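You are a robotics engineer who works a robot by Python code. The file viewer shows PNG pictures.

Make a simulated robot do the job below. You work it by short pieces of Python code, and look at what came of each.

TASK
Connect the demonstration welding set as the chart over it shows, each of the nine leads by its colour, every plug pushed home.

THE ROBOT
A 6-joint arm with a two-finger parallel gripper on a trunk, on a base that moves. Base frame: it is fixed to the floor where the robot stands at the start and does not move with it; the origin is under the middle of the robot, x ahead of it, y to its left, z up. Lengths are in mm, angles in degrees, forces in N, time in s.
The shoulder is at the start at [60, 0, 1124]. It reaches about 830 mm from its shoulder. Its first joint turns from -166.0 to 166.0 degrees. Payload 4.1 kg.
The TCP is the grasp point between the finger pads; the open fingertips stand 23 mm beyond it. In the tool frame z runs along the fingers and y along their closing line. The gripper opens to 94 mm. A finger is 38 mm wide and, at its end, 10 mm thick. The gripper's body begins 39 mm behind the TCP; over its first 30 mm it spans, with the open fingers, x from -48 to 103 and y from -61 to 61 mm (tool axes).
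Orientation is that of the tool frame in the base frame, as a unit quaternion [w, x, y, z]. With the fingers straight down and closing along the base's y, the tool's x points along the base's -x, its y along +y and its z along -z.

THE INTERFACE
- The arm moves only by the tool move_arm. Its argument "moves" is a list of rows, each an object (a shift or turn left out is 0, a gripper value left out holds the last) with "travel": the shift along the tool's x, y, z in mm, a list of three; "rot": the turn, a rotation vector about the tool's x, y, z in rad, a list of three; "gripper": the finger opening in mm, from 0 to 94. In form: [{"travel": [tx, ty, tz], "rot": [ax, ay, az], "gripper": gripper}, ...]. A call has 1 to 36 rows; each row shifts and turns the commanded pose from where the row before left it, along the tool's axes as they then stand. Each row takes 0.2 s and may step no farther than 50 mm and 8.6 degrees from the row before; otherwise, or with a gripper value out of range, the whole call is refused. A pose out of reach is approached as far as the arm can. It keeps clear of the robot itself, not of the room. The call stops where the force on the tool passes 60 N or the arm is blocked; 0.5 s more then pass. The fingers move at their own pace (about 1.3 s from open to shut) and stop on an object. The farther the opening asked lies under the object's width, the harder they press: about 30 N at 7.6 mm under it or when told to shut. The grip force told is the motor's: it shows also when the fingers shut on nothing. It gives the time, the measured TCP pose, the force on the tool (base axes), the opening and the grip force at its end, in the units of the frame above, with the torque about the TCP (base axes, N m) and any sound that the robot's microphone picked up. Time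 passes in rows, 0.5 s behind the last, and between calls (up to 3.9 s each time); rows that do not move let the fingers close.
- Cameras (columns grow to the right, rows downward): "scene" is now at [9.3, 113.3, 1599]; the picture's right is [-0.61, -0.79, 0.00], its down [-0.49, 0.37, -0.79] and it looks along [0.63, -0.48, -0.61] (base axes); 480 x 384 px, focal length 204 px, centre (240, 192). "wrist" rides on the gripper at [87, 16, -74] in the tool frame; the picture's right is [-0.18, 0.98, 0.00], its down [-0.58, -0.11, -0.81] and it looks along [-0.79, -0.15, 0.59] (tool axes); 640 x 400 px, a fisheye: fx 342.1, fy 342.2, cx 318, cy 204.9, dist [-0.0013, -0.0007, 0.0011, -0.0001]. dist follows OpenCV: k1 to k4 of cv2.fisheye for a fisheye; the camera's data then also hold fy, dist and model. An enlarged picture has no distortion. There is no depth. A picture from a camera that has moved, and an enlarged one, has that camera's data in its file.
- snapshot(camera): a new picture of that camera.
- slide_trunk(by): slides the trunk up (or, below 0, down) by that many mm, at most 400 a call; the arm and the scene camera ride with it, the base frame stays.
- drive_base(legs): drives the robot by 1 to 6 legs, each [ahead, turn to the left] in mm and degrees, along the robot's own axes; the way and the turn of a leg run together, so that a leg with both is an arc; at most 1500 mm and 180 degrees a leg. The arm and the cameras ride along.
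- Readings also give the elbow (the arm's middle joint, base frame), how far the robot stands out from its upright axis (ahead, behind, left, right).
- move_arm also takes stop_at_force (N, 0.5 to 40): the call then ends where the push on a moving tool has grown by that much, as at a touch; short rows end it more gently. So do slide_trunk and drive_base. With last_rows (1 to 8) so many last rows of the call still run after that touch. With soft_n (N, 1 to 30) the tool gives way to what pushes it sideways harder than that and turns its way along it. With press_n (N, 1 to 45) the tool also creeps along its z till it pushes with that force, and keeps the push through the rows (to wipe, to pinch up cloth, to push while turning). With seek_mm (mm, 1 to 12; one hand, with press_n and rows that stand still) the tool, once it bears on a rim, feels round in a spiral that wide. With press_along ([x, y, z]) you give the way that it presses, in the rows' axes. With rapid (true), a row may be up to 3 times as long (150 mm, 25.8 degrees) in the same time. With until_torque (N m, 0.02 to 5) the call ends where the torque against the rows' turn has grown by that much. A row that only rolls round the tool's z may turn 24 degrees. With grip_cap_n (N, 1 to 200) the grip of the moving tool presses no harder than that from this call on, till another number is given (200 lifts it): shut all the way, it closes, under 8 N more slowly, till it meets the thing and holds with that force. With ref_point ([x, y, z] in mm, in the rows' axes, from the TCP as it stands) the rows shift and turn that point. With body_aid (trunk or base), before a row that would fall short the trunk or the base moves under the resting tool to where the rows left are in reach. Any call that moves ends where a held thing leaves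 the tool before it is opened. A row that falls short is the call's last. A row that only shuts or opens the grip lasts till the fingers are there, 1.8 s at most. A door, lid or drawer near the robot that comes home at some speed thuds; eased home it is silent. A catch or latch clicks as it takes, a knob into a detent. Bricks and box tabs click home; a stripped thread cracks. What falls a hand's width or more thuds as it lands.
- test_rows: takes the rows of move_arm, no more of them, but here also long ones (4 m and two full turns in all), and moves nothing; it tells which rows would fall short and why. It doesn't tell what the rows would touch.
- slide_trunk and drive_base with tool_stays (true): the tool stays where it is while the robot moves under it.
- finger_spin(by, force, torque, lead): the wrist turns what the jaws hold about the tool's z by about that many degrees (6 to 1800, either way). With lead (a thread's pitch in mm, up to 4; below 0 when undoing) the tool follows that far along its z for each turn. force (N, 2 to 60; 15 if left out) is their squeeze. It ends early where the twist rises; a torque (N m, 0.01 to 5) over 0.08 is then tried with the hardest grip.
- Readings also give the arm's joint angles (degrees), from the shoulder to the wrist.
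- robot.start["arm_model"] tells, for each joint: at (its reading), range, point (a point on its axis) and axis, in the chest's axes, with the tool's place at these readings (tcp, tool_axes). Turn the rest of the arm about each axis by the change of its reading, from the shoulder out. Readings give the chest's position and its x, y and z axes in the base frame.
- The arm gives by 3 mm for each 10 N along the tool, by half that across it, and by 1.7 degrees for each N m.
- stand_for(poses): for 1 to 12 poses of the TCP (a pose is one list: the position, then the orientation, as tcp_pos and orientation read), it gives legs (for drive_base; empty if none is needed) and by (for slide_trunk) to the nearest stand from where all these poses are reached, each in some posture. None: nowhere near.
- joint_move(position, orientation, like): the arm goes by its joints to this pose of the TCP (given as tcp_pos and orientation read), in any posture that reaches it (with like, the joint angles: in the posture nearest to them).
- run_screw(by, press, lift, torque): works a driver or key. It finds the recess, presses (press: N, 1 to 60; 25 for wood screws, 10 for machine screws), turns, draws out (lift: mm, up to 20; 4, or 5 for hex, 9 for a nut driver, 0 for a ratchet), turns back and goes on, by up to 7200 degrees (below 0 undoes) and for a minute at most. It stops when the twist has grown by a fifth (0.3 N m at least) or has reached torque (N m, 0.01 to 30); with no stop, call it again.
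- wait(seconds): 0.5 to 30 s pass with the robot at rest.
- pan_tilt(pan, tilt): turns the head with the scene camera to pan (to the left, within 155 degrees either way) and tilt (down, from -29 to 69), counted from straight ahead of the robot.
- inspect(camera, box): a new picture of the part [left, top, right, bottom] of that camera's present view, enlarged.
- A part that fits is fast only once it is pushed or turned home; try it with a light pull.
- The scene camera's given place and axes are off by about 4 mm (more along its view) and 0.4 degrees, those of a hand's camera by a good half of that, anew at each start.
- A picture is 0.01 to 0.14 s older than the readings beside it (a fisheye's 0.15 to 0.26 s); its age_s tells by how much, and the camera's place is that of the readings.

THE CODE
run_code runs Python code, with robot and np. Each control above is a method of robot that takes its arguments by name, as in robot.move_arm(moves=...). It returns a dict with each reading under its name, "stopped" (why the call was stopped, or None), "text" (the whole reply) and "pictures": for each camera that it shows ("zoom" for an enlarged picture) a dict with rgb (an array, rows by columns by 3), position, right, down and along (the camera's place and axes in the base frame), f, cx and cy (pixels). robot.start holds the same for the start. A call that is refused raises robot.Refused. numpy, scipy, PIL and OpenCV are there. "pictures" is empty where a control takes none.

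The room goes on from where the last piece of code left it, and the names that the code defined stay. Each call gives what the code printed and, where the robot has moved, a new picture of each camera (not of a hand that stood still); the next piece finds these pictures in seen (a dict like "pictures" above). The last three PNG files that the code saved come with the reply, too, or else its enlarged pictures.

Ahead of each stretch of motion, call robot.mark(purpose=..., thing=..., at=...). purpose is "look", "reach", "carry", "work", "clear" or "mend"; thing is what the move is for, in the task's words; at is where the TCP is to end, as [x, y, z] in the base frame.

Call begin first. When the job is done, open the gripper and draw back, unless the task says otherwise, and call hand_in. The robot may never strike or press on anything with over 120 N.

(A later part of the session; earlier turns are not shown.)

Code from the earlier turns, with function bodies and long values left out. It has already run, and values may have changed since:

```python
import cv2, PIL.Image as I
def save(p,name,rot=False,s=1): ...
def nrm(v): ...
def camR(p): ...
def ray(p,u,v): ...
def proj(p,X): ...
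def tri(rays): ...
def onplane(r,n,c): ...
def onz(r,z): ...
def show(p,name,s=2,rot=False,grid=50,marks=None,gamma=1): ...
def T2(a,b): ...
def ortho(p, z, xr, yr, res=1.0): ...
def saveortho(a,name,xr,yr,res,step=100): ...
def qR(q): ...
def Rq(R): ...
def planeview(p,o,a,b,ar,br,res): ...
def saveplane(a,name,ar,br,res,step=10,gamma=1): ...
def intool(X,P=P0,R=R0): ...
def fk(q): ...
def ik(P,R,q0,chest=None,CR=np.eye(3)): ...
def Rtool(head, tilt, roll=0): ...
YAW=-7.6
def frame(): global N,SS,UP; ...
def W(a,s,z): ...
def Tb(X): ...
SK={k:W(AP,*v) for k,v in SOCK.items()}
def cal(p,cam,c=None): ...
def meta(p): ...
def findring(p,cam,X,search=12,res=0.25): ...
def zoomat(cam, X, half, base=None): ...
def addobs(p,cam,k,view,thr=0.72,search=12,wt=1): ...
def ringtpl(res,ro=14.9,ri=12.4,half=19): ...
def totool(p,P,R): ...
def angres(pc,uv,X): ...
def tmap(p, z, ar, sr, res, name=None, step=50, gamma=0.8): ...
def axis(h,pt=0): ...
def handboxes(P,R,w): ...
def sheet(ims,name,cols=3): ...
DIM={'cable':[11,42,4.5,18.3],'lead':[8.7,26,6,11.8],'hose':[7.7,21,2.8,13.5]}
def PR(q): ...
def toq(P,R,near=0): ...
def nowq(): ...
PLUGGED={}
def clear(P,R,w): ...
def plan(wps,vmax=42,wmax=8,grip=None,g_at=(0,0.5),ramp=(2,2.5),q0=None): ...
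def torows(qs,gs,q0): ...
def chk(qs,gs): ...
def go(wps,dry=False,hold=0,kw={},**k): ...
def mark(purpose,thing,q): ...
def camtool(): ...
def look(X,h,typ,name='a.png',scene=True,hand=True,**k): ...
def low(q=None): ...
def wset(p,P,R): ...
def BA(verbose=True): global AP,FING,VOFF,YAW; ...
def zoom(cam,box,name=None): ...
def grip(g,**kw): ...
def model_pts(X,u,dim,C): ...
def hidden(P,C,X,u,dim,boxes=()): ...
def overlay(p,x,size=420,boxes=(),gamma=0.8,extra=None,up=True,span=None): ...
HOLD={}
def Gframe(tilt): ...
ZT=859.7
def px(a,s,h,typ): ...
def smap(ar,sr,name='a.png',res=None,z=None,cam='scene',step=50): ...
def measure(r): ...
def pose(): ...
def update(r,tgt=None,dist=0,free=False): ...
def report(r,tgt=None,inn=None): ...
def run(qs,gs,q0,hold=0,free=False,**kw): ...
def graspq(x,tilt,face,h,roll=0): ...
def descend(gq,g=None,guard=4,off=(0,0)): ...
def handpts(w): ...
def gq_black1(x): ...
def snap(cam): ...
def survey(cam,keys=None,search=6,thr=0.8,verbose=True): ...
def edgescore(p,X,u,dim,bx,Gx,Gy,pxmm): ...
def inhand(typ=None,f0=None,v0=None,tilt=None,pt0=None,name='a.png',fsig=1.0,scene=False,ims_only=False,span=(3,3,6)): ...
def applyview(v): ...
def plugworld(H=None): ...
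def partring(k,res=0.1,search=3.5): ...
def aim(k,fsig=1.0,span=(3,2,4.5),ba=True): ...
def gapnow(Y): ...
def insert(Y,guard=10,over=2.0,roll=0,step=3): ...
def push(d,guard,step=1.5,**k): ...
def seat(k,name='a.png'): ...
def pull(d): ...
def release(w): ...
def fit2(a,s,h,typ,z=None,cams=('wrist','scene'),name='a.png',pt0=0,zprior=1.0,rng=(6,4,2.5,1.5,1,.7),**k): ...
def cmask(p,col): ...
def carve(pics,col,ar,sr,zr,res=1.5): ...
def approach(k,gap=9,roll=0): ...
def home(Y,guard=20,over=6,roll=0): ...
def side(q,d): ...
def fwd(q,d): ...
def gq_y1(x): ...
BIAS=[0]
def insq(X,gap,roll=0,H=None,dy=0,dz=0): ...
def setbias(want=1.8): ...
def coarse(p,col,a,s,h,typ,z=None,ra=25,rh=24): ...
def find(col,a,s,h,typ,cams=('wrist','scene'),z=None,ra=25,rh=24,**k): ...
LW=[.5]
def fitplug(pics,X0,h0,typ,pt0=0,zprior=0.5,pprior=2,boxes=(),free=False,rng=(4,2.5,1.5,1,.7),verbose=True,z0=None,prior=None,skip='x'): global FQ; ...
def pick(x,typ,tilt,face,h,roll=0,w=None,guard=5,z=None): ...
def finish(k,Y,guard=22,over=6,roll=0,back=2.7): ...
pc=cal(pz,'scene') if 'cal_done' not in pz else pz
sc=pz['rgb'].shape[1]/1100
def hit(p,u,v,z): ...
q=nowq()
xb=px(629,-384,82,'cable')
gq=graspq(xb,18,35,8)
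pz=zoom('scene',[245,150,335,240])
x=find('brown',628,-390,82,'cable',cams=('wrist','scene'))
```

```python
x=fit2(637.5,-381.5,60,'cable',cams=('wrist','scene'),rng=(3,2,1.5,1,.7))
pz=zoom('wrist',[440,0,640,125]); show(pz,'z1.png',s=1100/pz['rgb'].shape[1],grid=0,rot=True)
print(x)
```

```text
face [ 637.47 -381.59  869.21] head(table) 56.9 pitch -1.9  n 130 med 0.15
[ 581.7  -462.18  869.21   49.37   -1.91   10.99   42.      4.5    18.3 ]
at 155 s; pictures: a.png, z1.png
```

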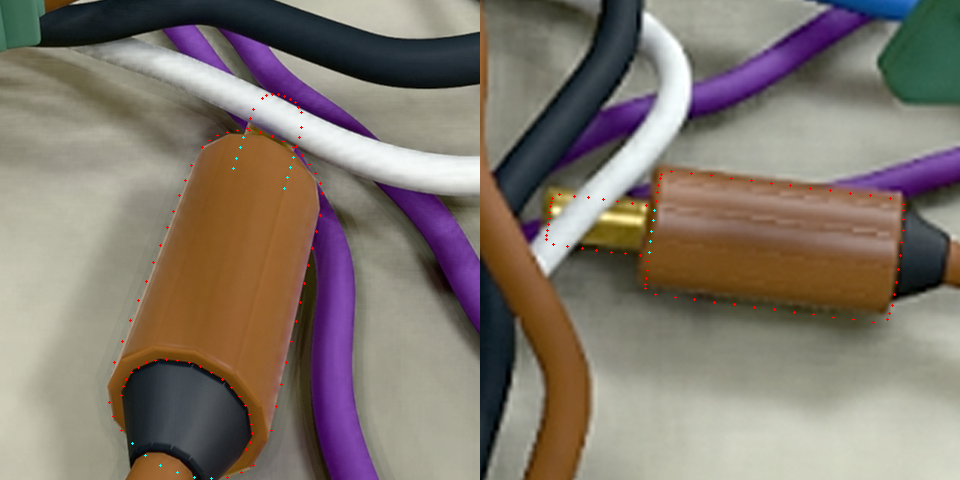

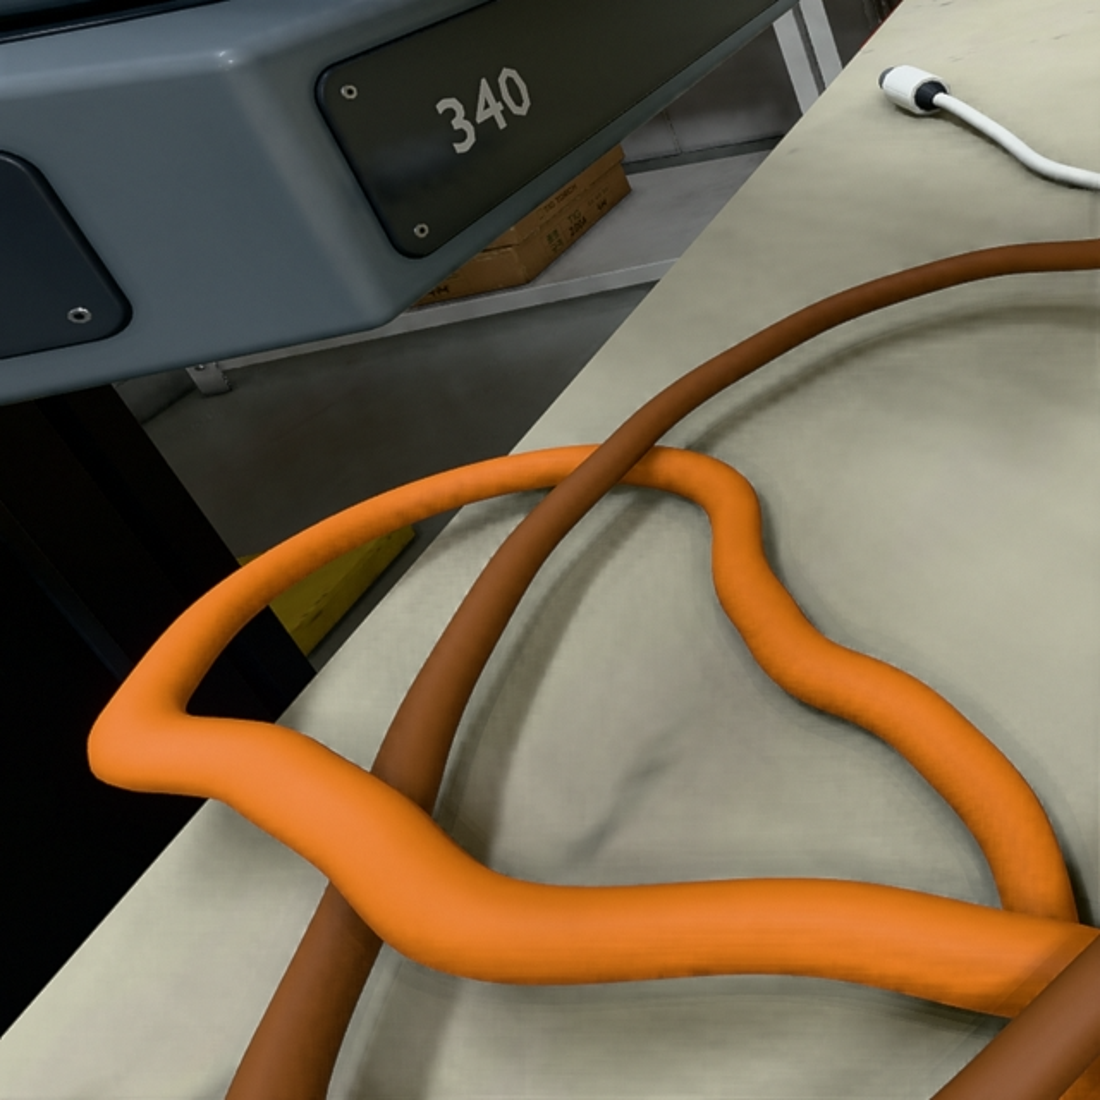

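```python
gq=graspq(np.r_[x[:2],ZT+10.8,x[3:]],19,33,4.5);print(gq)
H2=dict(typ='cable',tilt=19,f=33,v=-(23*np.cos(np.radians(19))+19*np.sin(np.radians(19))-4.5),pt=0)
go([insq(SK['t_torch'],-6,H=H2)],dry=True)
mark('reach','brown cable',gq)
r=go([gq+[0,0,32,0,0,0]],grip=36)
x2=fit2(637.5,-381.5,57,'cable',cams=('wrist','scene'),rng=(3,2,1.5,1,.7))
```

```text
[ 619.47 -409.24  893.93   56.93   19.      0.  ]
rows 13 min panel gap -2.4 table gap 53.2 ik err 0.0 
 j min [  37.   37.    0.   42.   14.   50. -133.] max [ 41.  69.   0. 100.  24.  54. -44.] end [ 37.  69.   0.  42.  14.  54. -44.]
rows 6 min panel gap 177.1 table gap 38.3 ik err 0.0 
 j min [  41.   36.    0.  102.   19.   41. -134.] max [  42.   37.    0.  109.   29.   54. -122.] end [  42.   37.    0.  109.   29.   41. -122.]
t 156.3 q [ 619.8 -409.1  926.1   57.    18.8    0.2] meas-tgt [0.8 0.3 0.3] ang [ 0.1 -0.2  0.2] F [-0.4 -0.9 -0.3] w 36.3 gf 0.1 
face [ 637.66 -380.47  869.84] head(table) 56.5 pitch -2.3  n 115 med 0.08
at 156 s; pictures: scene, wrist, a.png
```

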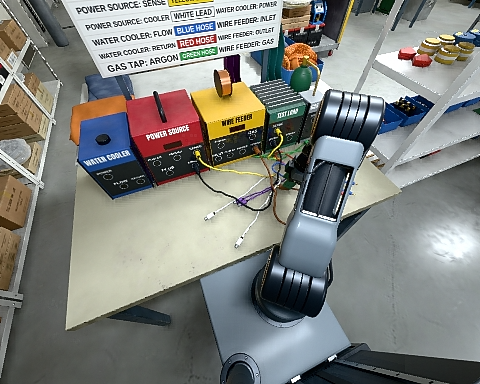

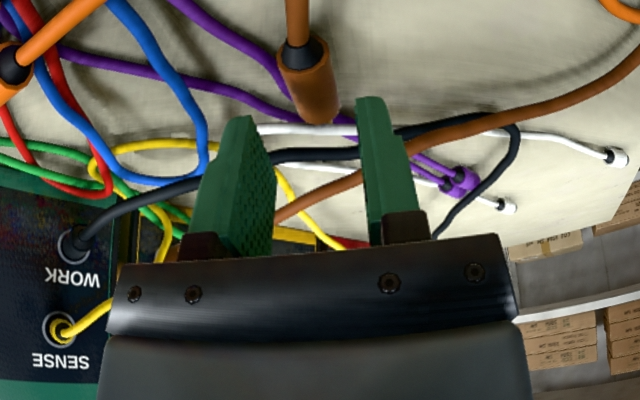

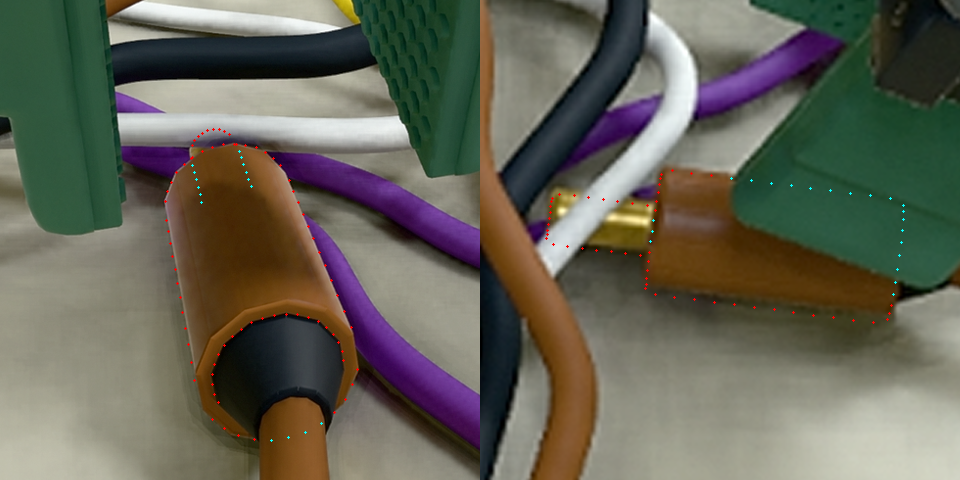

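```python
x2[3]=x2[3]
ok=pick(x2,'cable',19,33,4.5,w=36);print(ok,HOLD)
```

```text
t 158.2 q [ 619.8 -408.1  894.3   56.4   19.    -0. ] meas-tgt [ 1.1 -0.3  1.1] ang [-0.1  0.  -0. ] F [ 1.1 -0.6 -0.2] w 36.3 gf 0.1 
t 159.0 q [ 619.8 -408.1  894.3   56.4   19.    -0. ]  F [ 0.3  0.1 -0.2] w 20.4 gf 29.4 
    mean force: [-0.34, 0.26, -0.07]
in hand: face f 32.95 y -0.05 v -23.93 pitch -2.3 score 0.82
True {'typ': 'cable', 'tilt': 19, 'f': np.float64(32.95292907202724), 'v': np.float64(-23.928468940904253), 'pt': np.float64(-2.315701746407731), 'y': np.float64(-0.054422028809438014), 'yaw': 0, 'x': array([ 32.95,  -0.05, -23.93,   0.  ,  -2.32,  11.  ,  42.  ,   4.5 ,  18.3 ])}
at 159 s; pictures: scene, wrist, a.png
```

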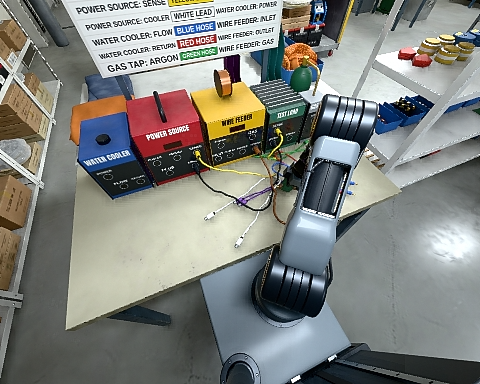

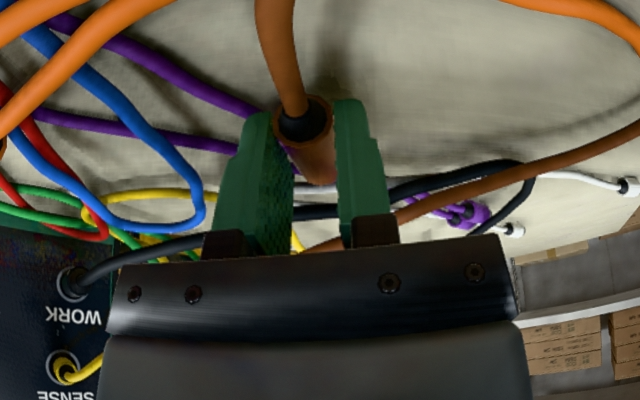

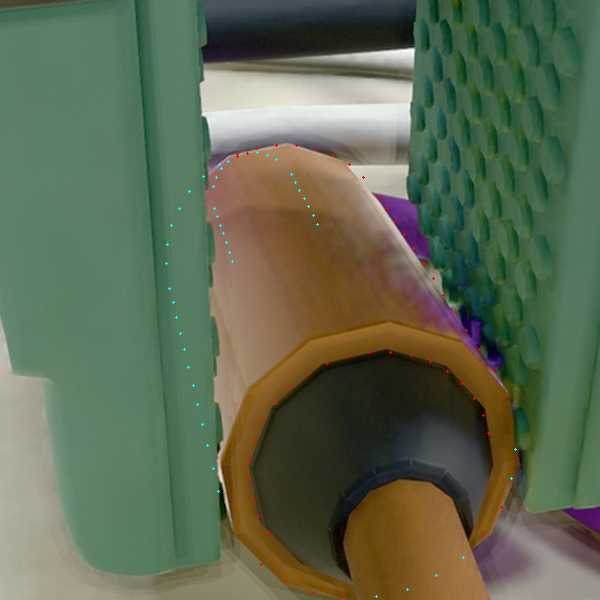

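```python
BIAS[0]=0;q=nowq()
so=insq(SK['t_torch'],DIM['cable'][3]+13);print(so)
mark('carry','brown cable',so)
r=go([fwd(q,-19)+[0,0,9,0,0,0],fwd(q,-24)+[5,-15,70,-8,0,0],np.array([680,-535,995,15,20,0.]),so+[-16,0,14,0,0,0],so],vmax=36)
Y=aim('t_torch',span=(2,3,9))
pz=zoom('scene',[235,120,355,240]); show(pz,'z1.png',s=1100/pz['rgb'].shape[1],grid=0)
```

```text
[ 785.95 -546.74  939.93    0.     21.32    0.  ]
rows 13 min panel gap 38.3 table gap 9.3 ik err 0.0 
 j min [  39.   33.    0.   61.   20.   38. -125.] max [ 48.  60.   0. 108.  31.  47. -52.] end [ 39.  60.   0.  61.  20.  44. -52.]
t 162.1 q [ 785.6 -546.7  940.8   -0.1   21.5    0. ] meas-tgt [-0.6  0.   1.8] ang [-0.1  0.2  0. ] F [-0.5  0.3 -0.6] w 20.3 gf 29.6 
wrist {}
in hand: face f 33.02 y -0.11 v -24.09 pitch -2.4 score 0.80
ring fit 0.93 shift (right,down,scale) [0.2  0.42 1.  ] | tip - hole (a,s,z) [-13.17   0.06   1.23] axis [-0.1  0. ] AP 851.2
at 162 s; pictures: scene, wrist, a.png, z1.png
```

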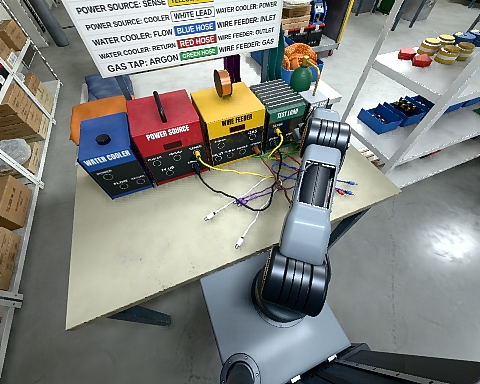

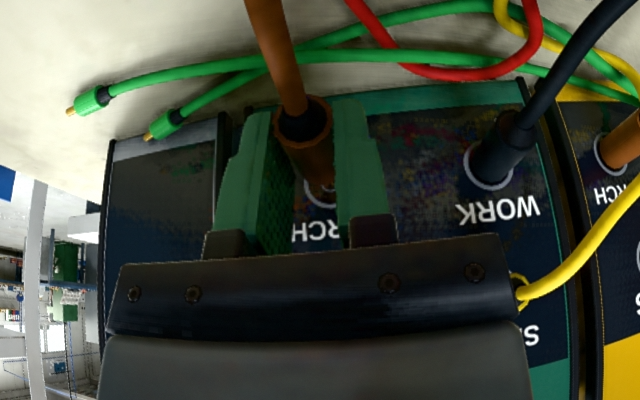

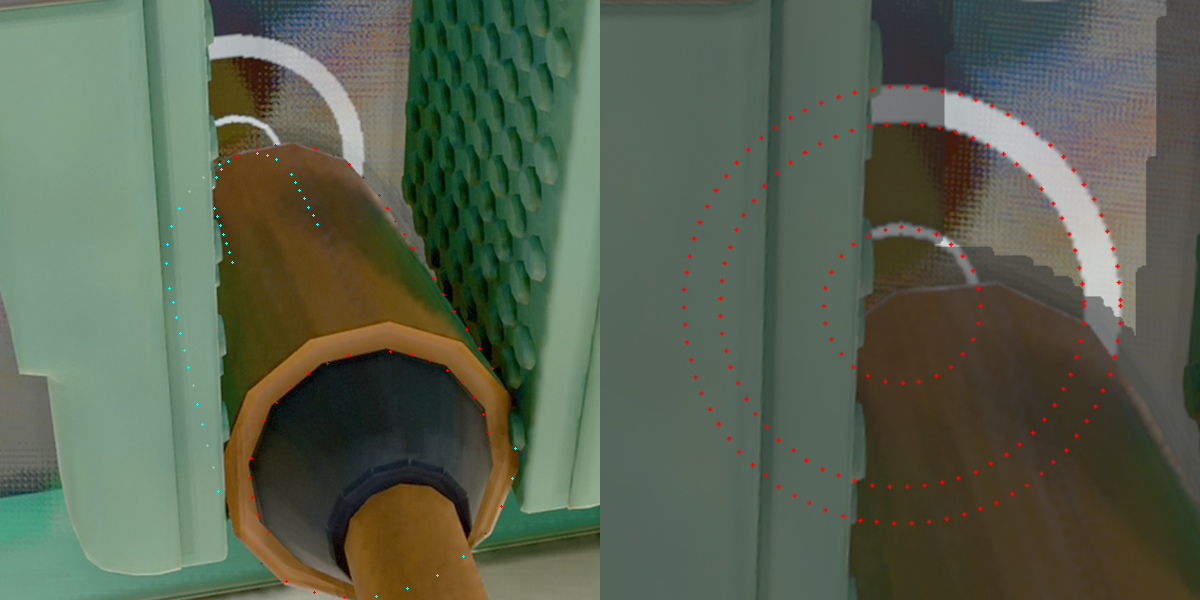

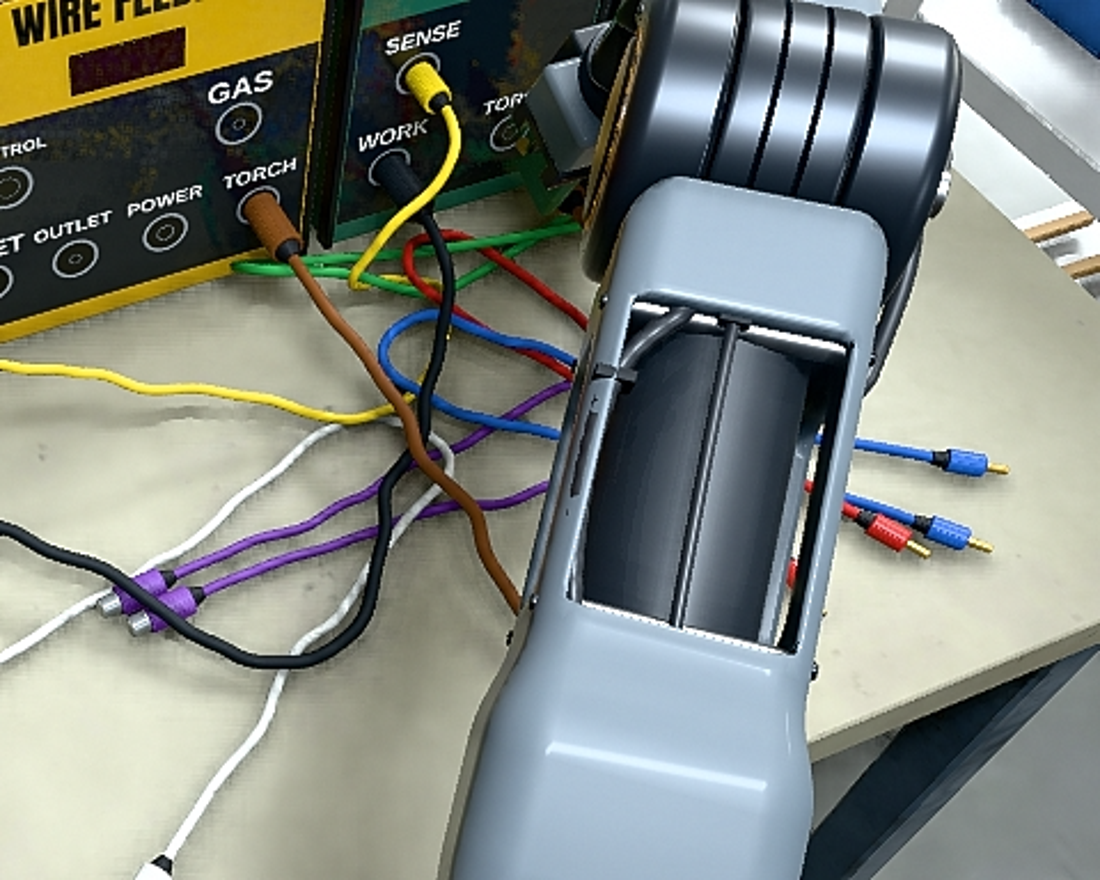

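```python
setbias()
mark('work','brown cable',insq(Y,0))
ok=finish('t_torch',Y,guard=22,over=6);print(ok,PLUGGED)
```

```text
bias 0.0 hand to panel at home 7.2
t 164.8 q [ 817.3 -547.2  939.6    0.1   20.9    0.3] meas-tgt [0. 0. 0.] ang [ 0.1 -0.5  0.3] F [-14.2   2.8   2.8] w 20.3 gf 30.4 
    heard: snap
gap [0.06 0.14 0.33] torque [0.12, 0.21, 0.12]
t 165.9 q [ 817.5 -546.6  940.    -0.3   21.6   -0.1] meas-tgt [0. 0. 0.] ang [-0.4  0.7 -0.4] F [ 3.  -0.9  0.4] w 20.3 gf 29.9 
    mean force: [1.87, -0.37, -0.27]
pull 1.9 N, moved 0.2 gap [-0.41 -0.16 -0.5 ]
True {'p_minus': 'cable', 't_work': 'cable', 't_sense': 'lead', 'p_sense': 'lead', 'f_torch': 'cable', 't_torch': 'cable'}
at 166 s; pictures: scene, wrist
```

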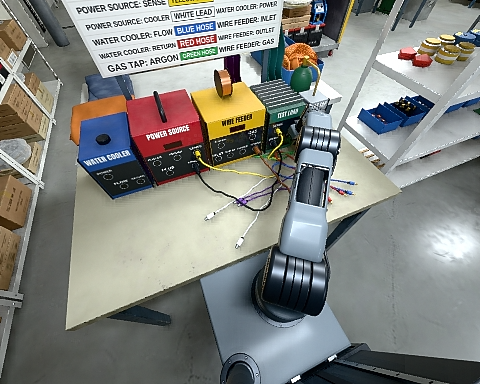

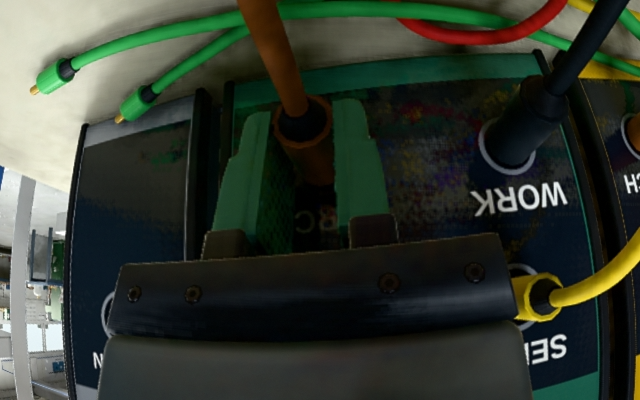

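```python
q=nowq()
mark('clear','brown cable',q+[-14,0,40,0,0,0])
release(36)
hv=np.array([640,-535,1010,-8,6,0.])
mark('reach','orange cable',hv)
r=go([q+[-14,-3,36,0,0,0],np.array([740,-548,1005,-3,16,0.]),hv],grip=38)
p=snap('wrist');show(p,'w1.png',s=1.9,rot=True)
pz=zoom('scene',[235,120,355,240]); show(pz,'z1.png',s=1100/pz['rgb'].shape[1],grid=0)
```

```text
t 166.8 q [ 816.4 -547.3  938.9   -0.3   21.6   -0.1] meas-tgt [0. 0. 0.] ang [-0.1  0.   0. ] F [-0.6 -0.4  0.4] w 36.3 gf 0.2 
rows 8 min panel gap 9.5 table gap 61.3 ik err 0.0 
 j min [ 38.  37.   0.  50.   5.  49. -48.] max [ 45.  65.   0.  88.  17.  50. -41.] end [ 45.  37.   0.  88.   5.  50. -41.]
t 168.8 q [ 640.  -535.7 1010.4   -7.9    5.9    0.2] meas-tgt [-0.  -1.2  0.8] ang [ 0.1 -0.1  0.2] F [ 0.1 -0.6 -0.5] w 38.6 gf 0.1
at 169 s; pictures: scene, wrist, w1.png, z1.png
```

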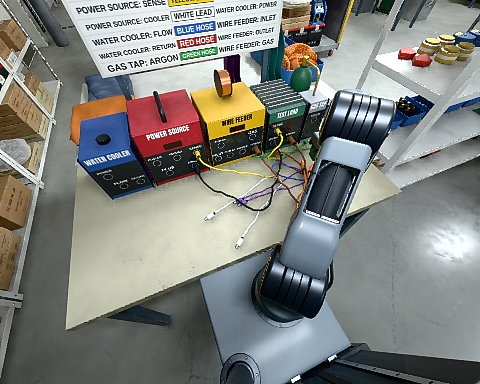

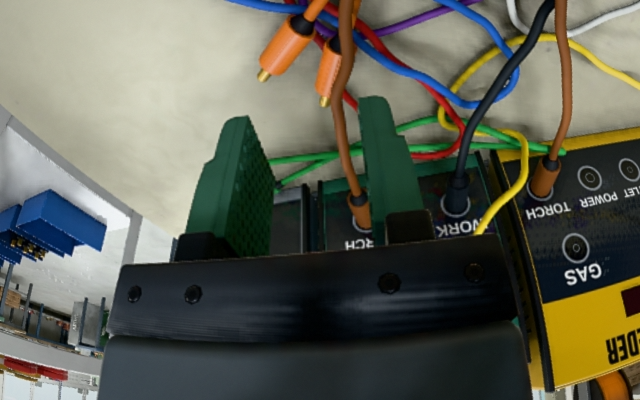

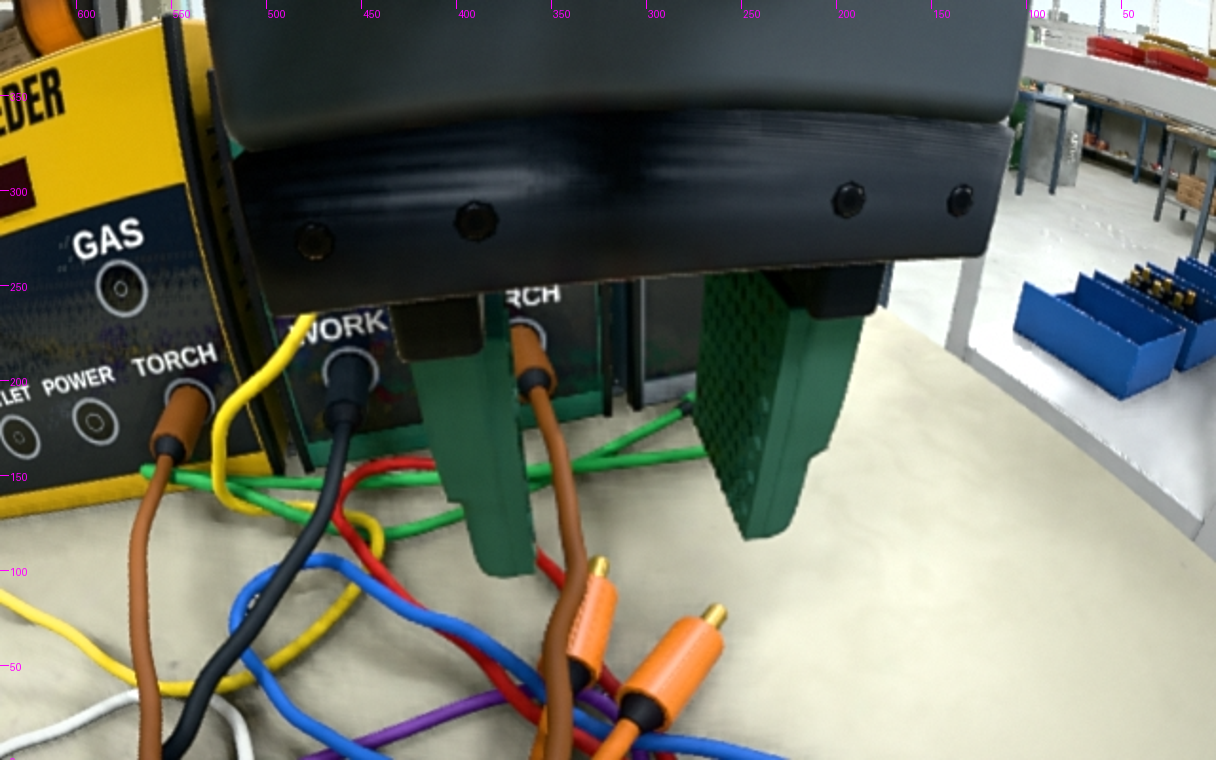

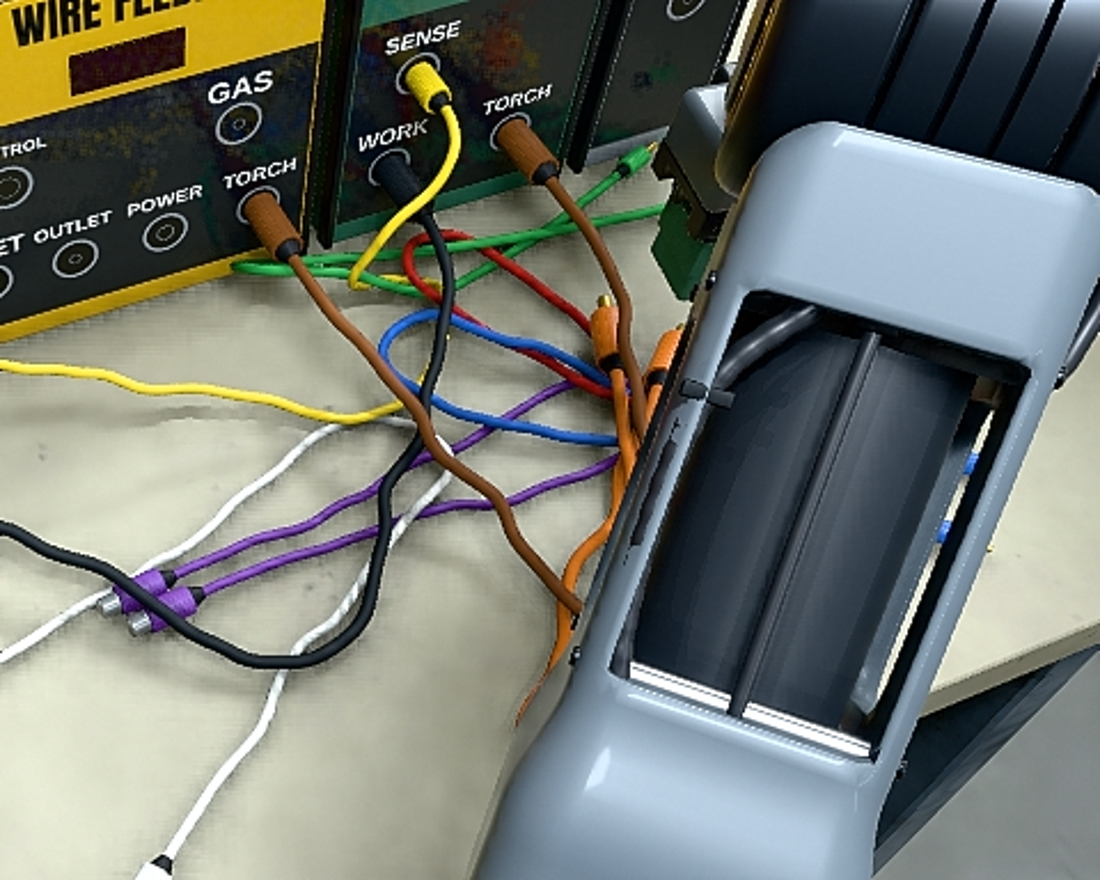

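```python
LW[0]=.15
xa=find('orange',725,-550,-12,'cable',z=ZT+17,name='a.png');print(xa)
xb=find('orange',700,-592,-42,'cable',z=ZT+15,name='b.png');print(xb)
m,pw=smap((620,800),(-660,-440),'c.png',cam='wrist',z=ZT+15,step=20)
```

```text
coarse 713.0 -553.5 -28 face [ 711.98 -556.31  875.95] head(table) -32.4 pitch 2.9  n 55 med 0.11
[ 632.55 -645.19  875.95  -39.94    2.87   11.     42.      4.5    18.3 ]
coarse 674.4 -583.0 -50 face [ 672.76 -585.03  874.58] head(table) -55.8 pitch 1.8  n 41 med 0.11
[ 589.89 -668.5   874.58  -63.35    1.79   11.     42.      4.5    18.3 ]
at 169 s; pictures: a.png, b.png, c.png
```

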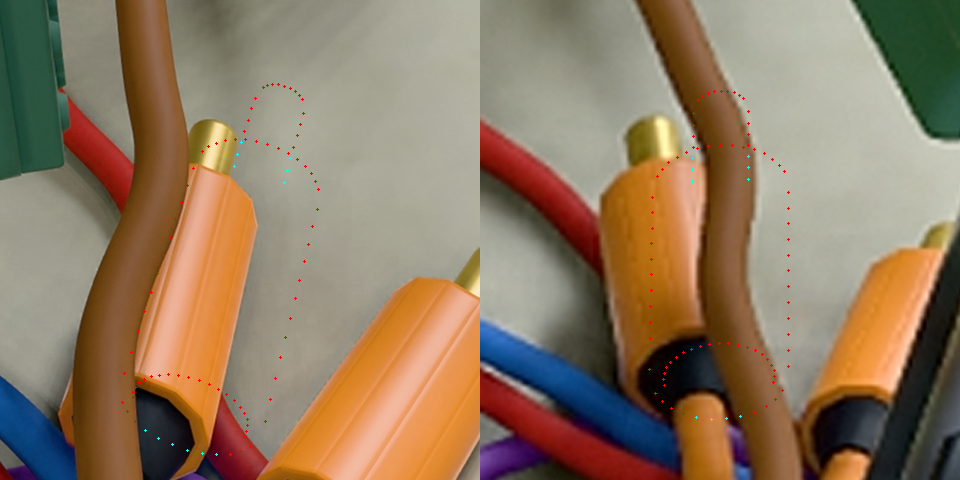

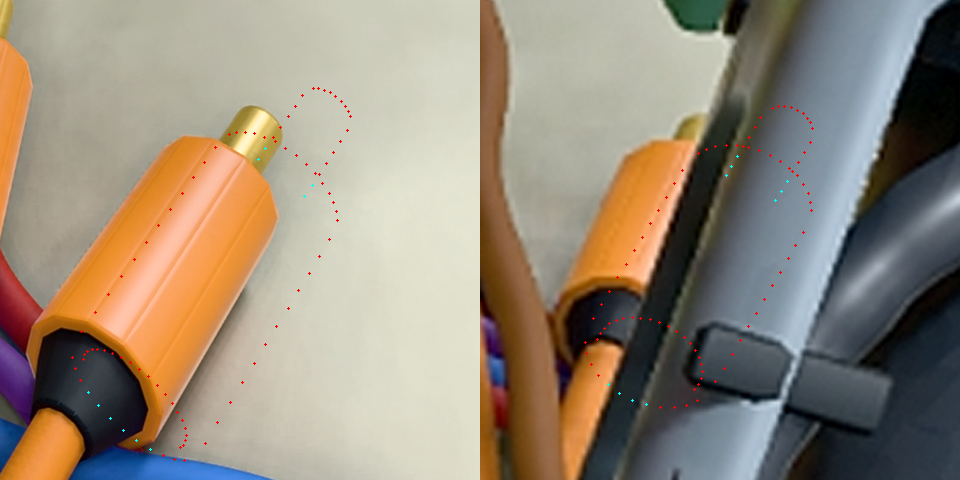

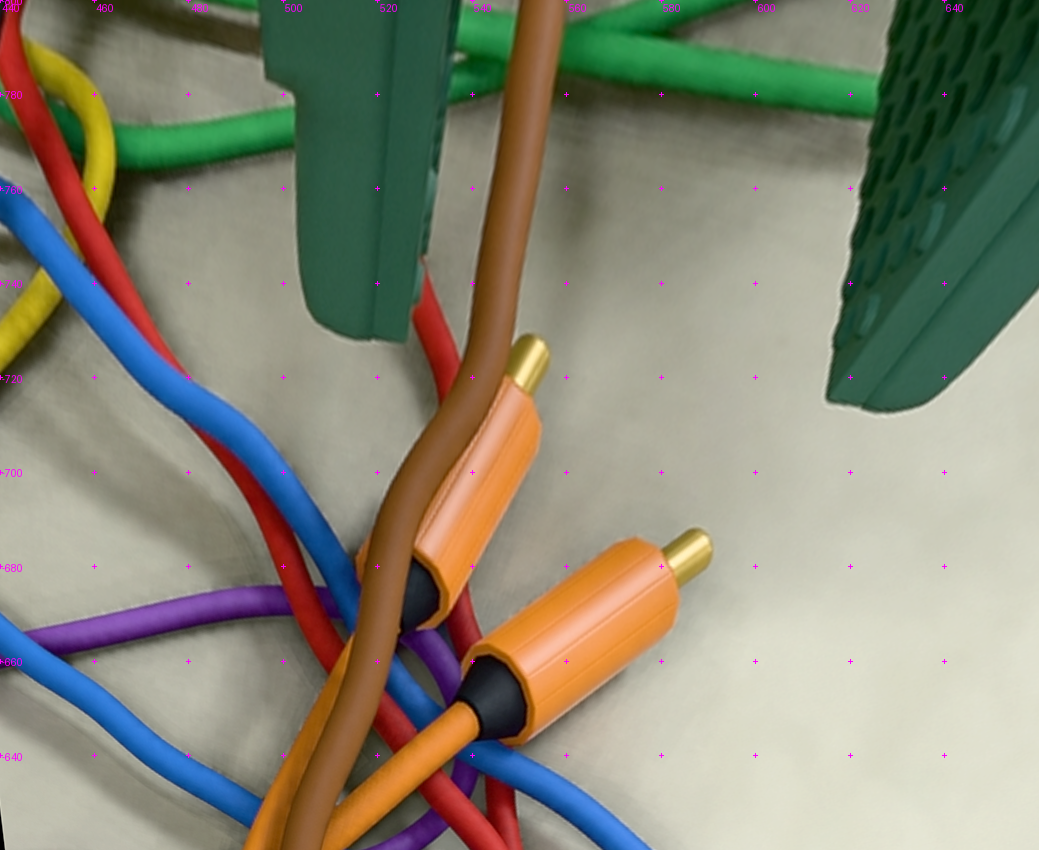

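```python
xa=fit2(712,-545,-28,'cable',z=ZT+14,name='a.png',pt0=-8,zprior=3,rng=(4,3,2,1.5,1,.7));print(xa)
xb=fit2(678,-578,-55,'cable',z=ZT+13,name='b.png',pt0=-8,zprior=3,rng=(4,3,2,1.5,1,.7));print(xb)
ims=[]
for z in (ZT+25,ZT+40):
    for cam in ('wrist','scene'):
        smap((620,800),(-600,-470),'t.png',cam=cam,z=z,step=20,res=.4);ims.append(I.open('t.png').copy())
Wd=sum(i.width for i in ims);S=I.new('RGB',(Wd,ims[0].height));o=0
for i in ims: S.paste(i,(o,0));o+=i.width
S.save('c.png')
```

```text
face [ 708.97 -543.89  876.65] head(table) -27.9 pitch -5.9  n 121 med 0.09
[ 631.2  -632.49  876.65  -35.51   -5.93   11.     42.      4.5    18.3 ]
face [ 677.95 -576.97  869.67] head(table) -50.8 pitch -9.0  n 117 med 0.05
[ 596.09 -661.19  869.67  -58.34   -9.02   11.     42.      4.5    18.3 ]
at 169 s; pictures: b.png, t.png, c.png
```

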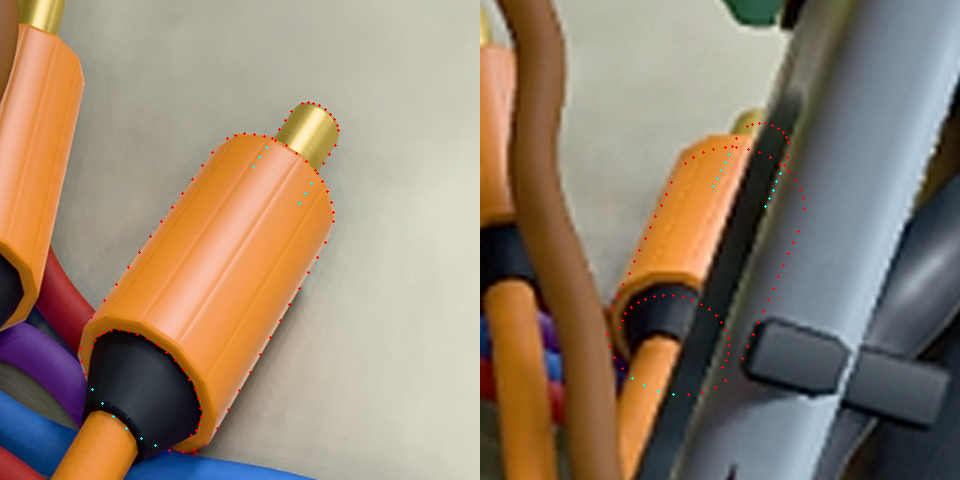

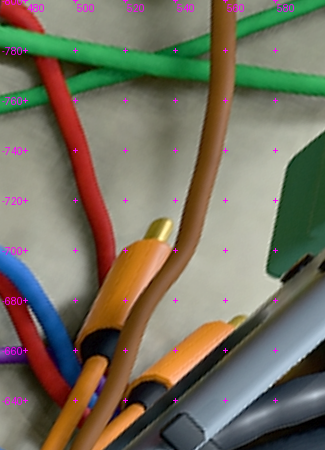

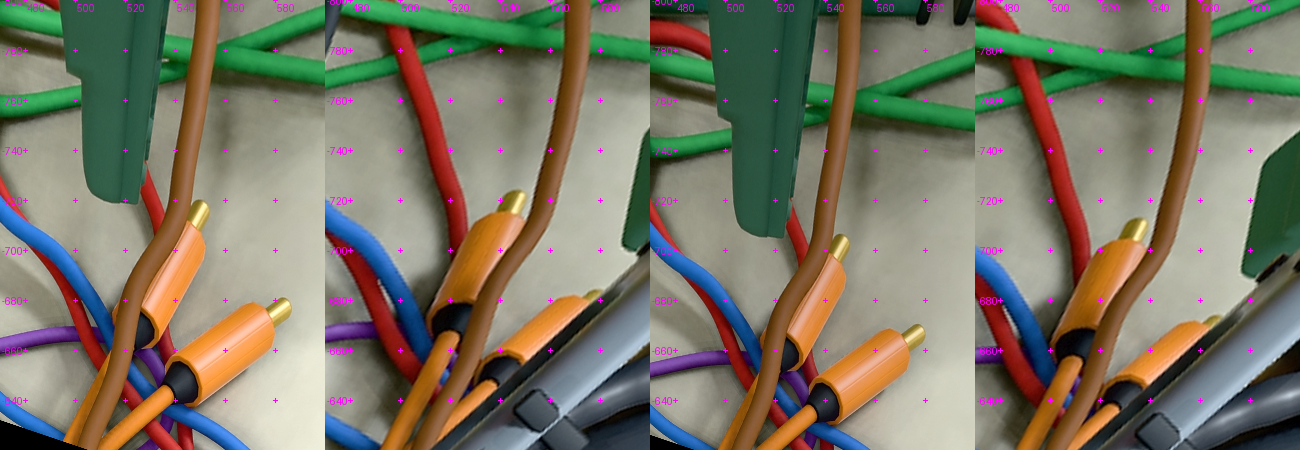

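```python
def oq(x,t,l,ztip,tilt,roll=0):
    # TCP t along the plug's axis from its face, l to its right, lowest fingertip corner at ztip
    h=np.radians(x[3]-YAW);F=Tb(x[:3]);u=np.array([np.cos(h),np.sin(h)]);r_=np.array([np.sin(h),-np.cos(h)]);th=np.radians(tilt)
    p=F[:2]+t*u+l*r_
    return np.array([p[0],p[1],ztip+23*np.cos(th)+19*np.sin(th),x[3]-YAW,tilt,roll])
w1=oq(xa,-8,-33,925,13);w2=oq(xa,-6,-33,894,14);w3=oq(xa,-8,0,892.5,14)
print(w1,w2,w3)
mark('reach','orange cable',oq(xa,-29,0,876,15))
r=go([w1+[-5,0,10,0,0,0],w2],grip=4,g_at=(0,.3),vmax=34)
r=go([w3],grip=32,g_at=(0,.4),vmax=9)
xa2=fit2(709,-544,-28,'cable',z=877,name='a.png',pt0=-6,zprior=3,rng=(3,2,1.5,1,.7))
```

```text
[ 717.36 -510.99  951.68  -27.95   13.      0.  ] [ 719.13 -511.93  920.91  -27.95   14.      0.  ] [ 701.9  -540.14  919.41  -27.95   14.      0.  ]
rows 7 min panel gap 94.3 table gap 34.3 ik err 0.0 
 j min [ 38.  38.   0.  84.   4.  33. -38.] max [ 45.  50.   0.  88.   5.  50. -13.] end [ 38.  50.   0.  84.   4.  33. -14.]
t 170.6 q [ 719.2 -512.4  920.5  -27.9   14.    -0.1] meas-tgt [ 0.2 -1.2 -1. ] ang [ 0.  -0.  -0.1] F [-0.3  0.1 -0.1] w 4.8 gf 0.0 
rows 6 min panel gap 95.5 table gap 32.8 ik err 0.0 
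 j min [ 38.  50.   0.  82.   4.  33. -18.] max [ 41.  51.   0.  84.   6.  34. -14.] end [ 41.  51.   0.  82.   6.  34. -18.]
t 172.2 q [ 701.6 -540.   919.5  -27.9   14.    -0. ] meas-tgt [-0.9  0.4  0.3] ang [ 0.1  0.  -0. ] F [ 1.1  2.1 -0.6] w 31.1 gf 0.0 
face [ 711.68 -547.35  875.  ] head(table) -27.6 pitch -5.0  n 108 med 0.08
at 172 s; pictures: scene, wrist, a.png
```

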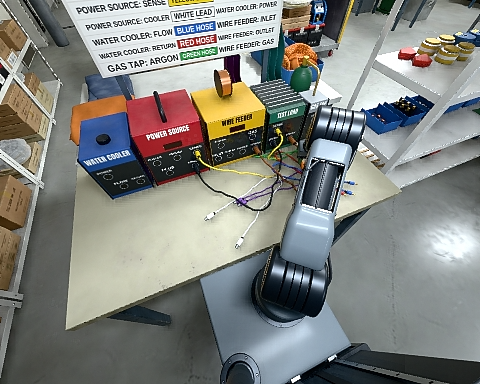

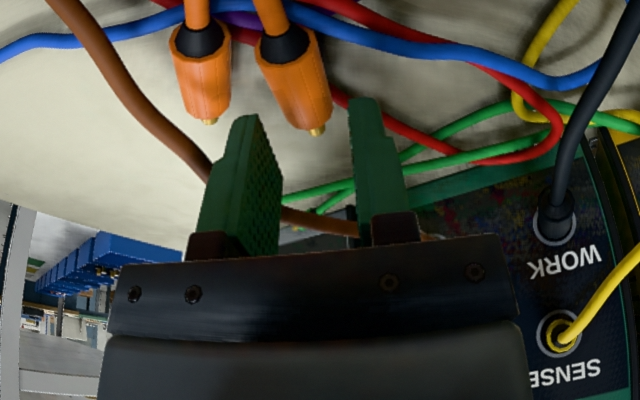

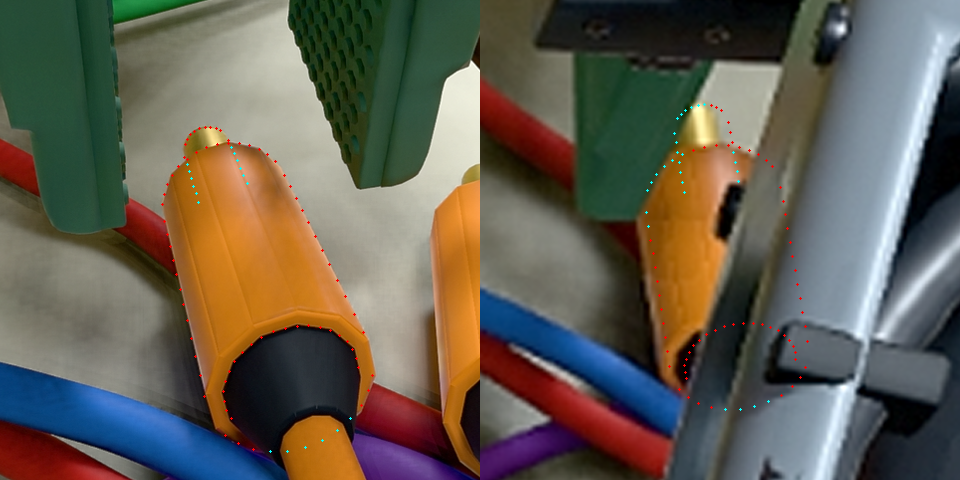

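```python
gq=oq(xa2,-28,0,872.5,15.5);q=nowq();print(gq)
qs,gs,q0=plan([ (q+gq)/2+[0,0,-4,0,0,0],gq],vmax=6)
r=run(qs,gs,q0,stop_at_force=5)
r=grip(0);HOLD.clear()
inhand('cable',28,-21,15.5,-5,fsig=2.5,span=(3,3,6))
```

```text
[ 686.86 -534.39  899.74  -27.55   15.5     0.  ]
t 174.1 q [ 692.2 -536.4  905.   -27.4   15.5   -0.4] meas-tgt [0. 0. 0.] ang [ 0.1 -0.  -0.4] F [-0.3  0.7 -0.1] w 31.4 gf 0.0 STOP stopped in row 7: the force on the tool changed by as much as was asked; the commanded pose now lies on the row's line, as far along as the tool got
    stopped in row 7: the force on the tool changed by as much as was asked; the commanded pose now lies on the row's line, as far along as the tool got
t 175.1 q [ 692.2 -536.4  905.   -27.4   15.5   -0.4]  F [-1.6 -0.8  1.9] w 20.9 gf 29.8 
    mean force: [-0.59, 0.83, 0.69]
in hand: face f 30.41 y 0.22 v -17.35 pitch -7.2 score 0.39
at 175 s; pictures: scene, wrist, a.png
```

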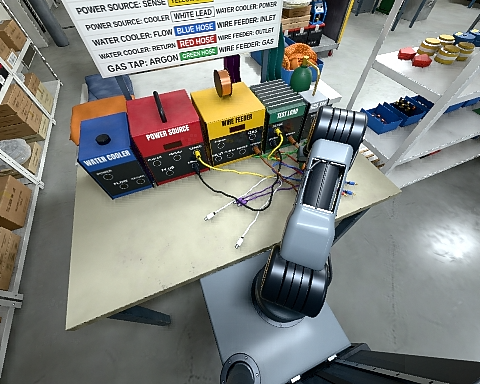

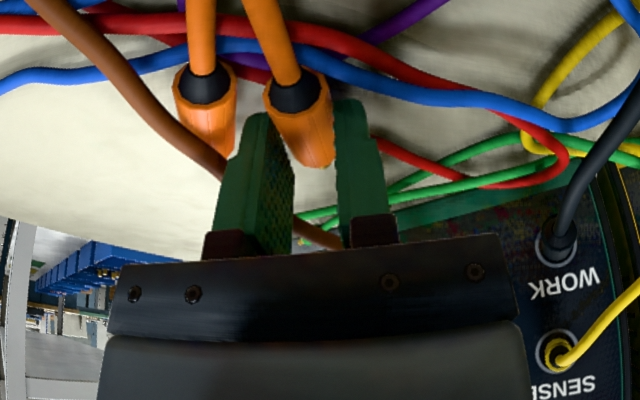

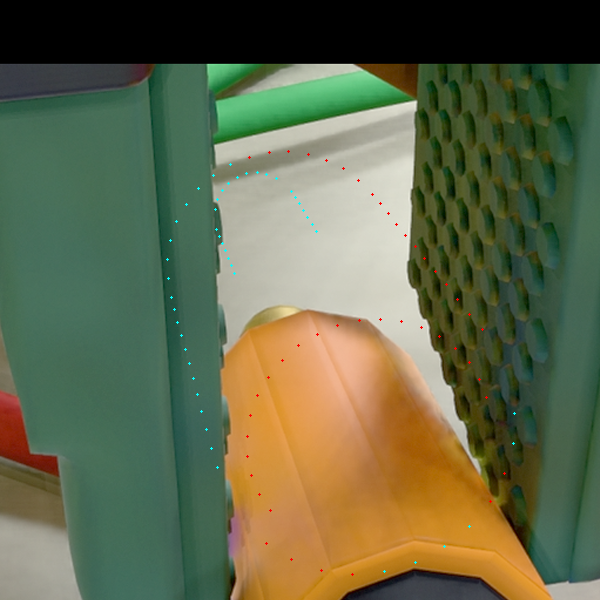

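```python
xa3=fit2(711.7,-547.4,-28,'cable',z=875,cams=('wrist',),name='a.png',pt0=-5,zprior=2,rng=(3,2,1.5,1,.7))
pz=zoom('wrist',[140,20,400,190]); show(pz,'z1.png',s=1100/pz['rgb'].shape[1],grid=0,rot=True)
print(r['text'])
```

```text
face [ 709.74 -546.02  876.  ] head(table) -27.6 pitch -4.8  n 54 med 0.07
clock: 175.1
tcp_pos: [615.6, -622.9, 904.9]
orientation: [0.127, 0.299, 0.945, -0.039]
ft_force: [-1.7, -0.6, 1.9]
mean force: [-0.59, 0.83, 0.69]
torque: [0.0, -0.03, -0.06]
width: 20.9
finger_force: 29.8
joint angles: [41.9, 50.4, 0.0, 86.1, 8.2, 28.8, -21.2]
elbow: [409.1, -397.2, 1296.3]
joints allow a turn about the tool's z of: [190.0, -150.0]
trunk travel left (down, up): [-554.0, 36.0]
robot x, y, heading: [181.8, -191.9, -8.1]
stands out: [528.0, 255.0, 271.0, 419.0]
chest position: [179.1, -190.8, 1124.0]
chest axes: [[0.9907, -0.1359, 0.0002], [0.1359, 0.9907, 0.0], [-0.0002, 0.0001, 1.0]]
head pan, tilt: [-22.0, 55.0]
at 175 s; pictures: a.png, z1.png
```

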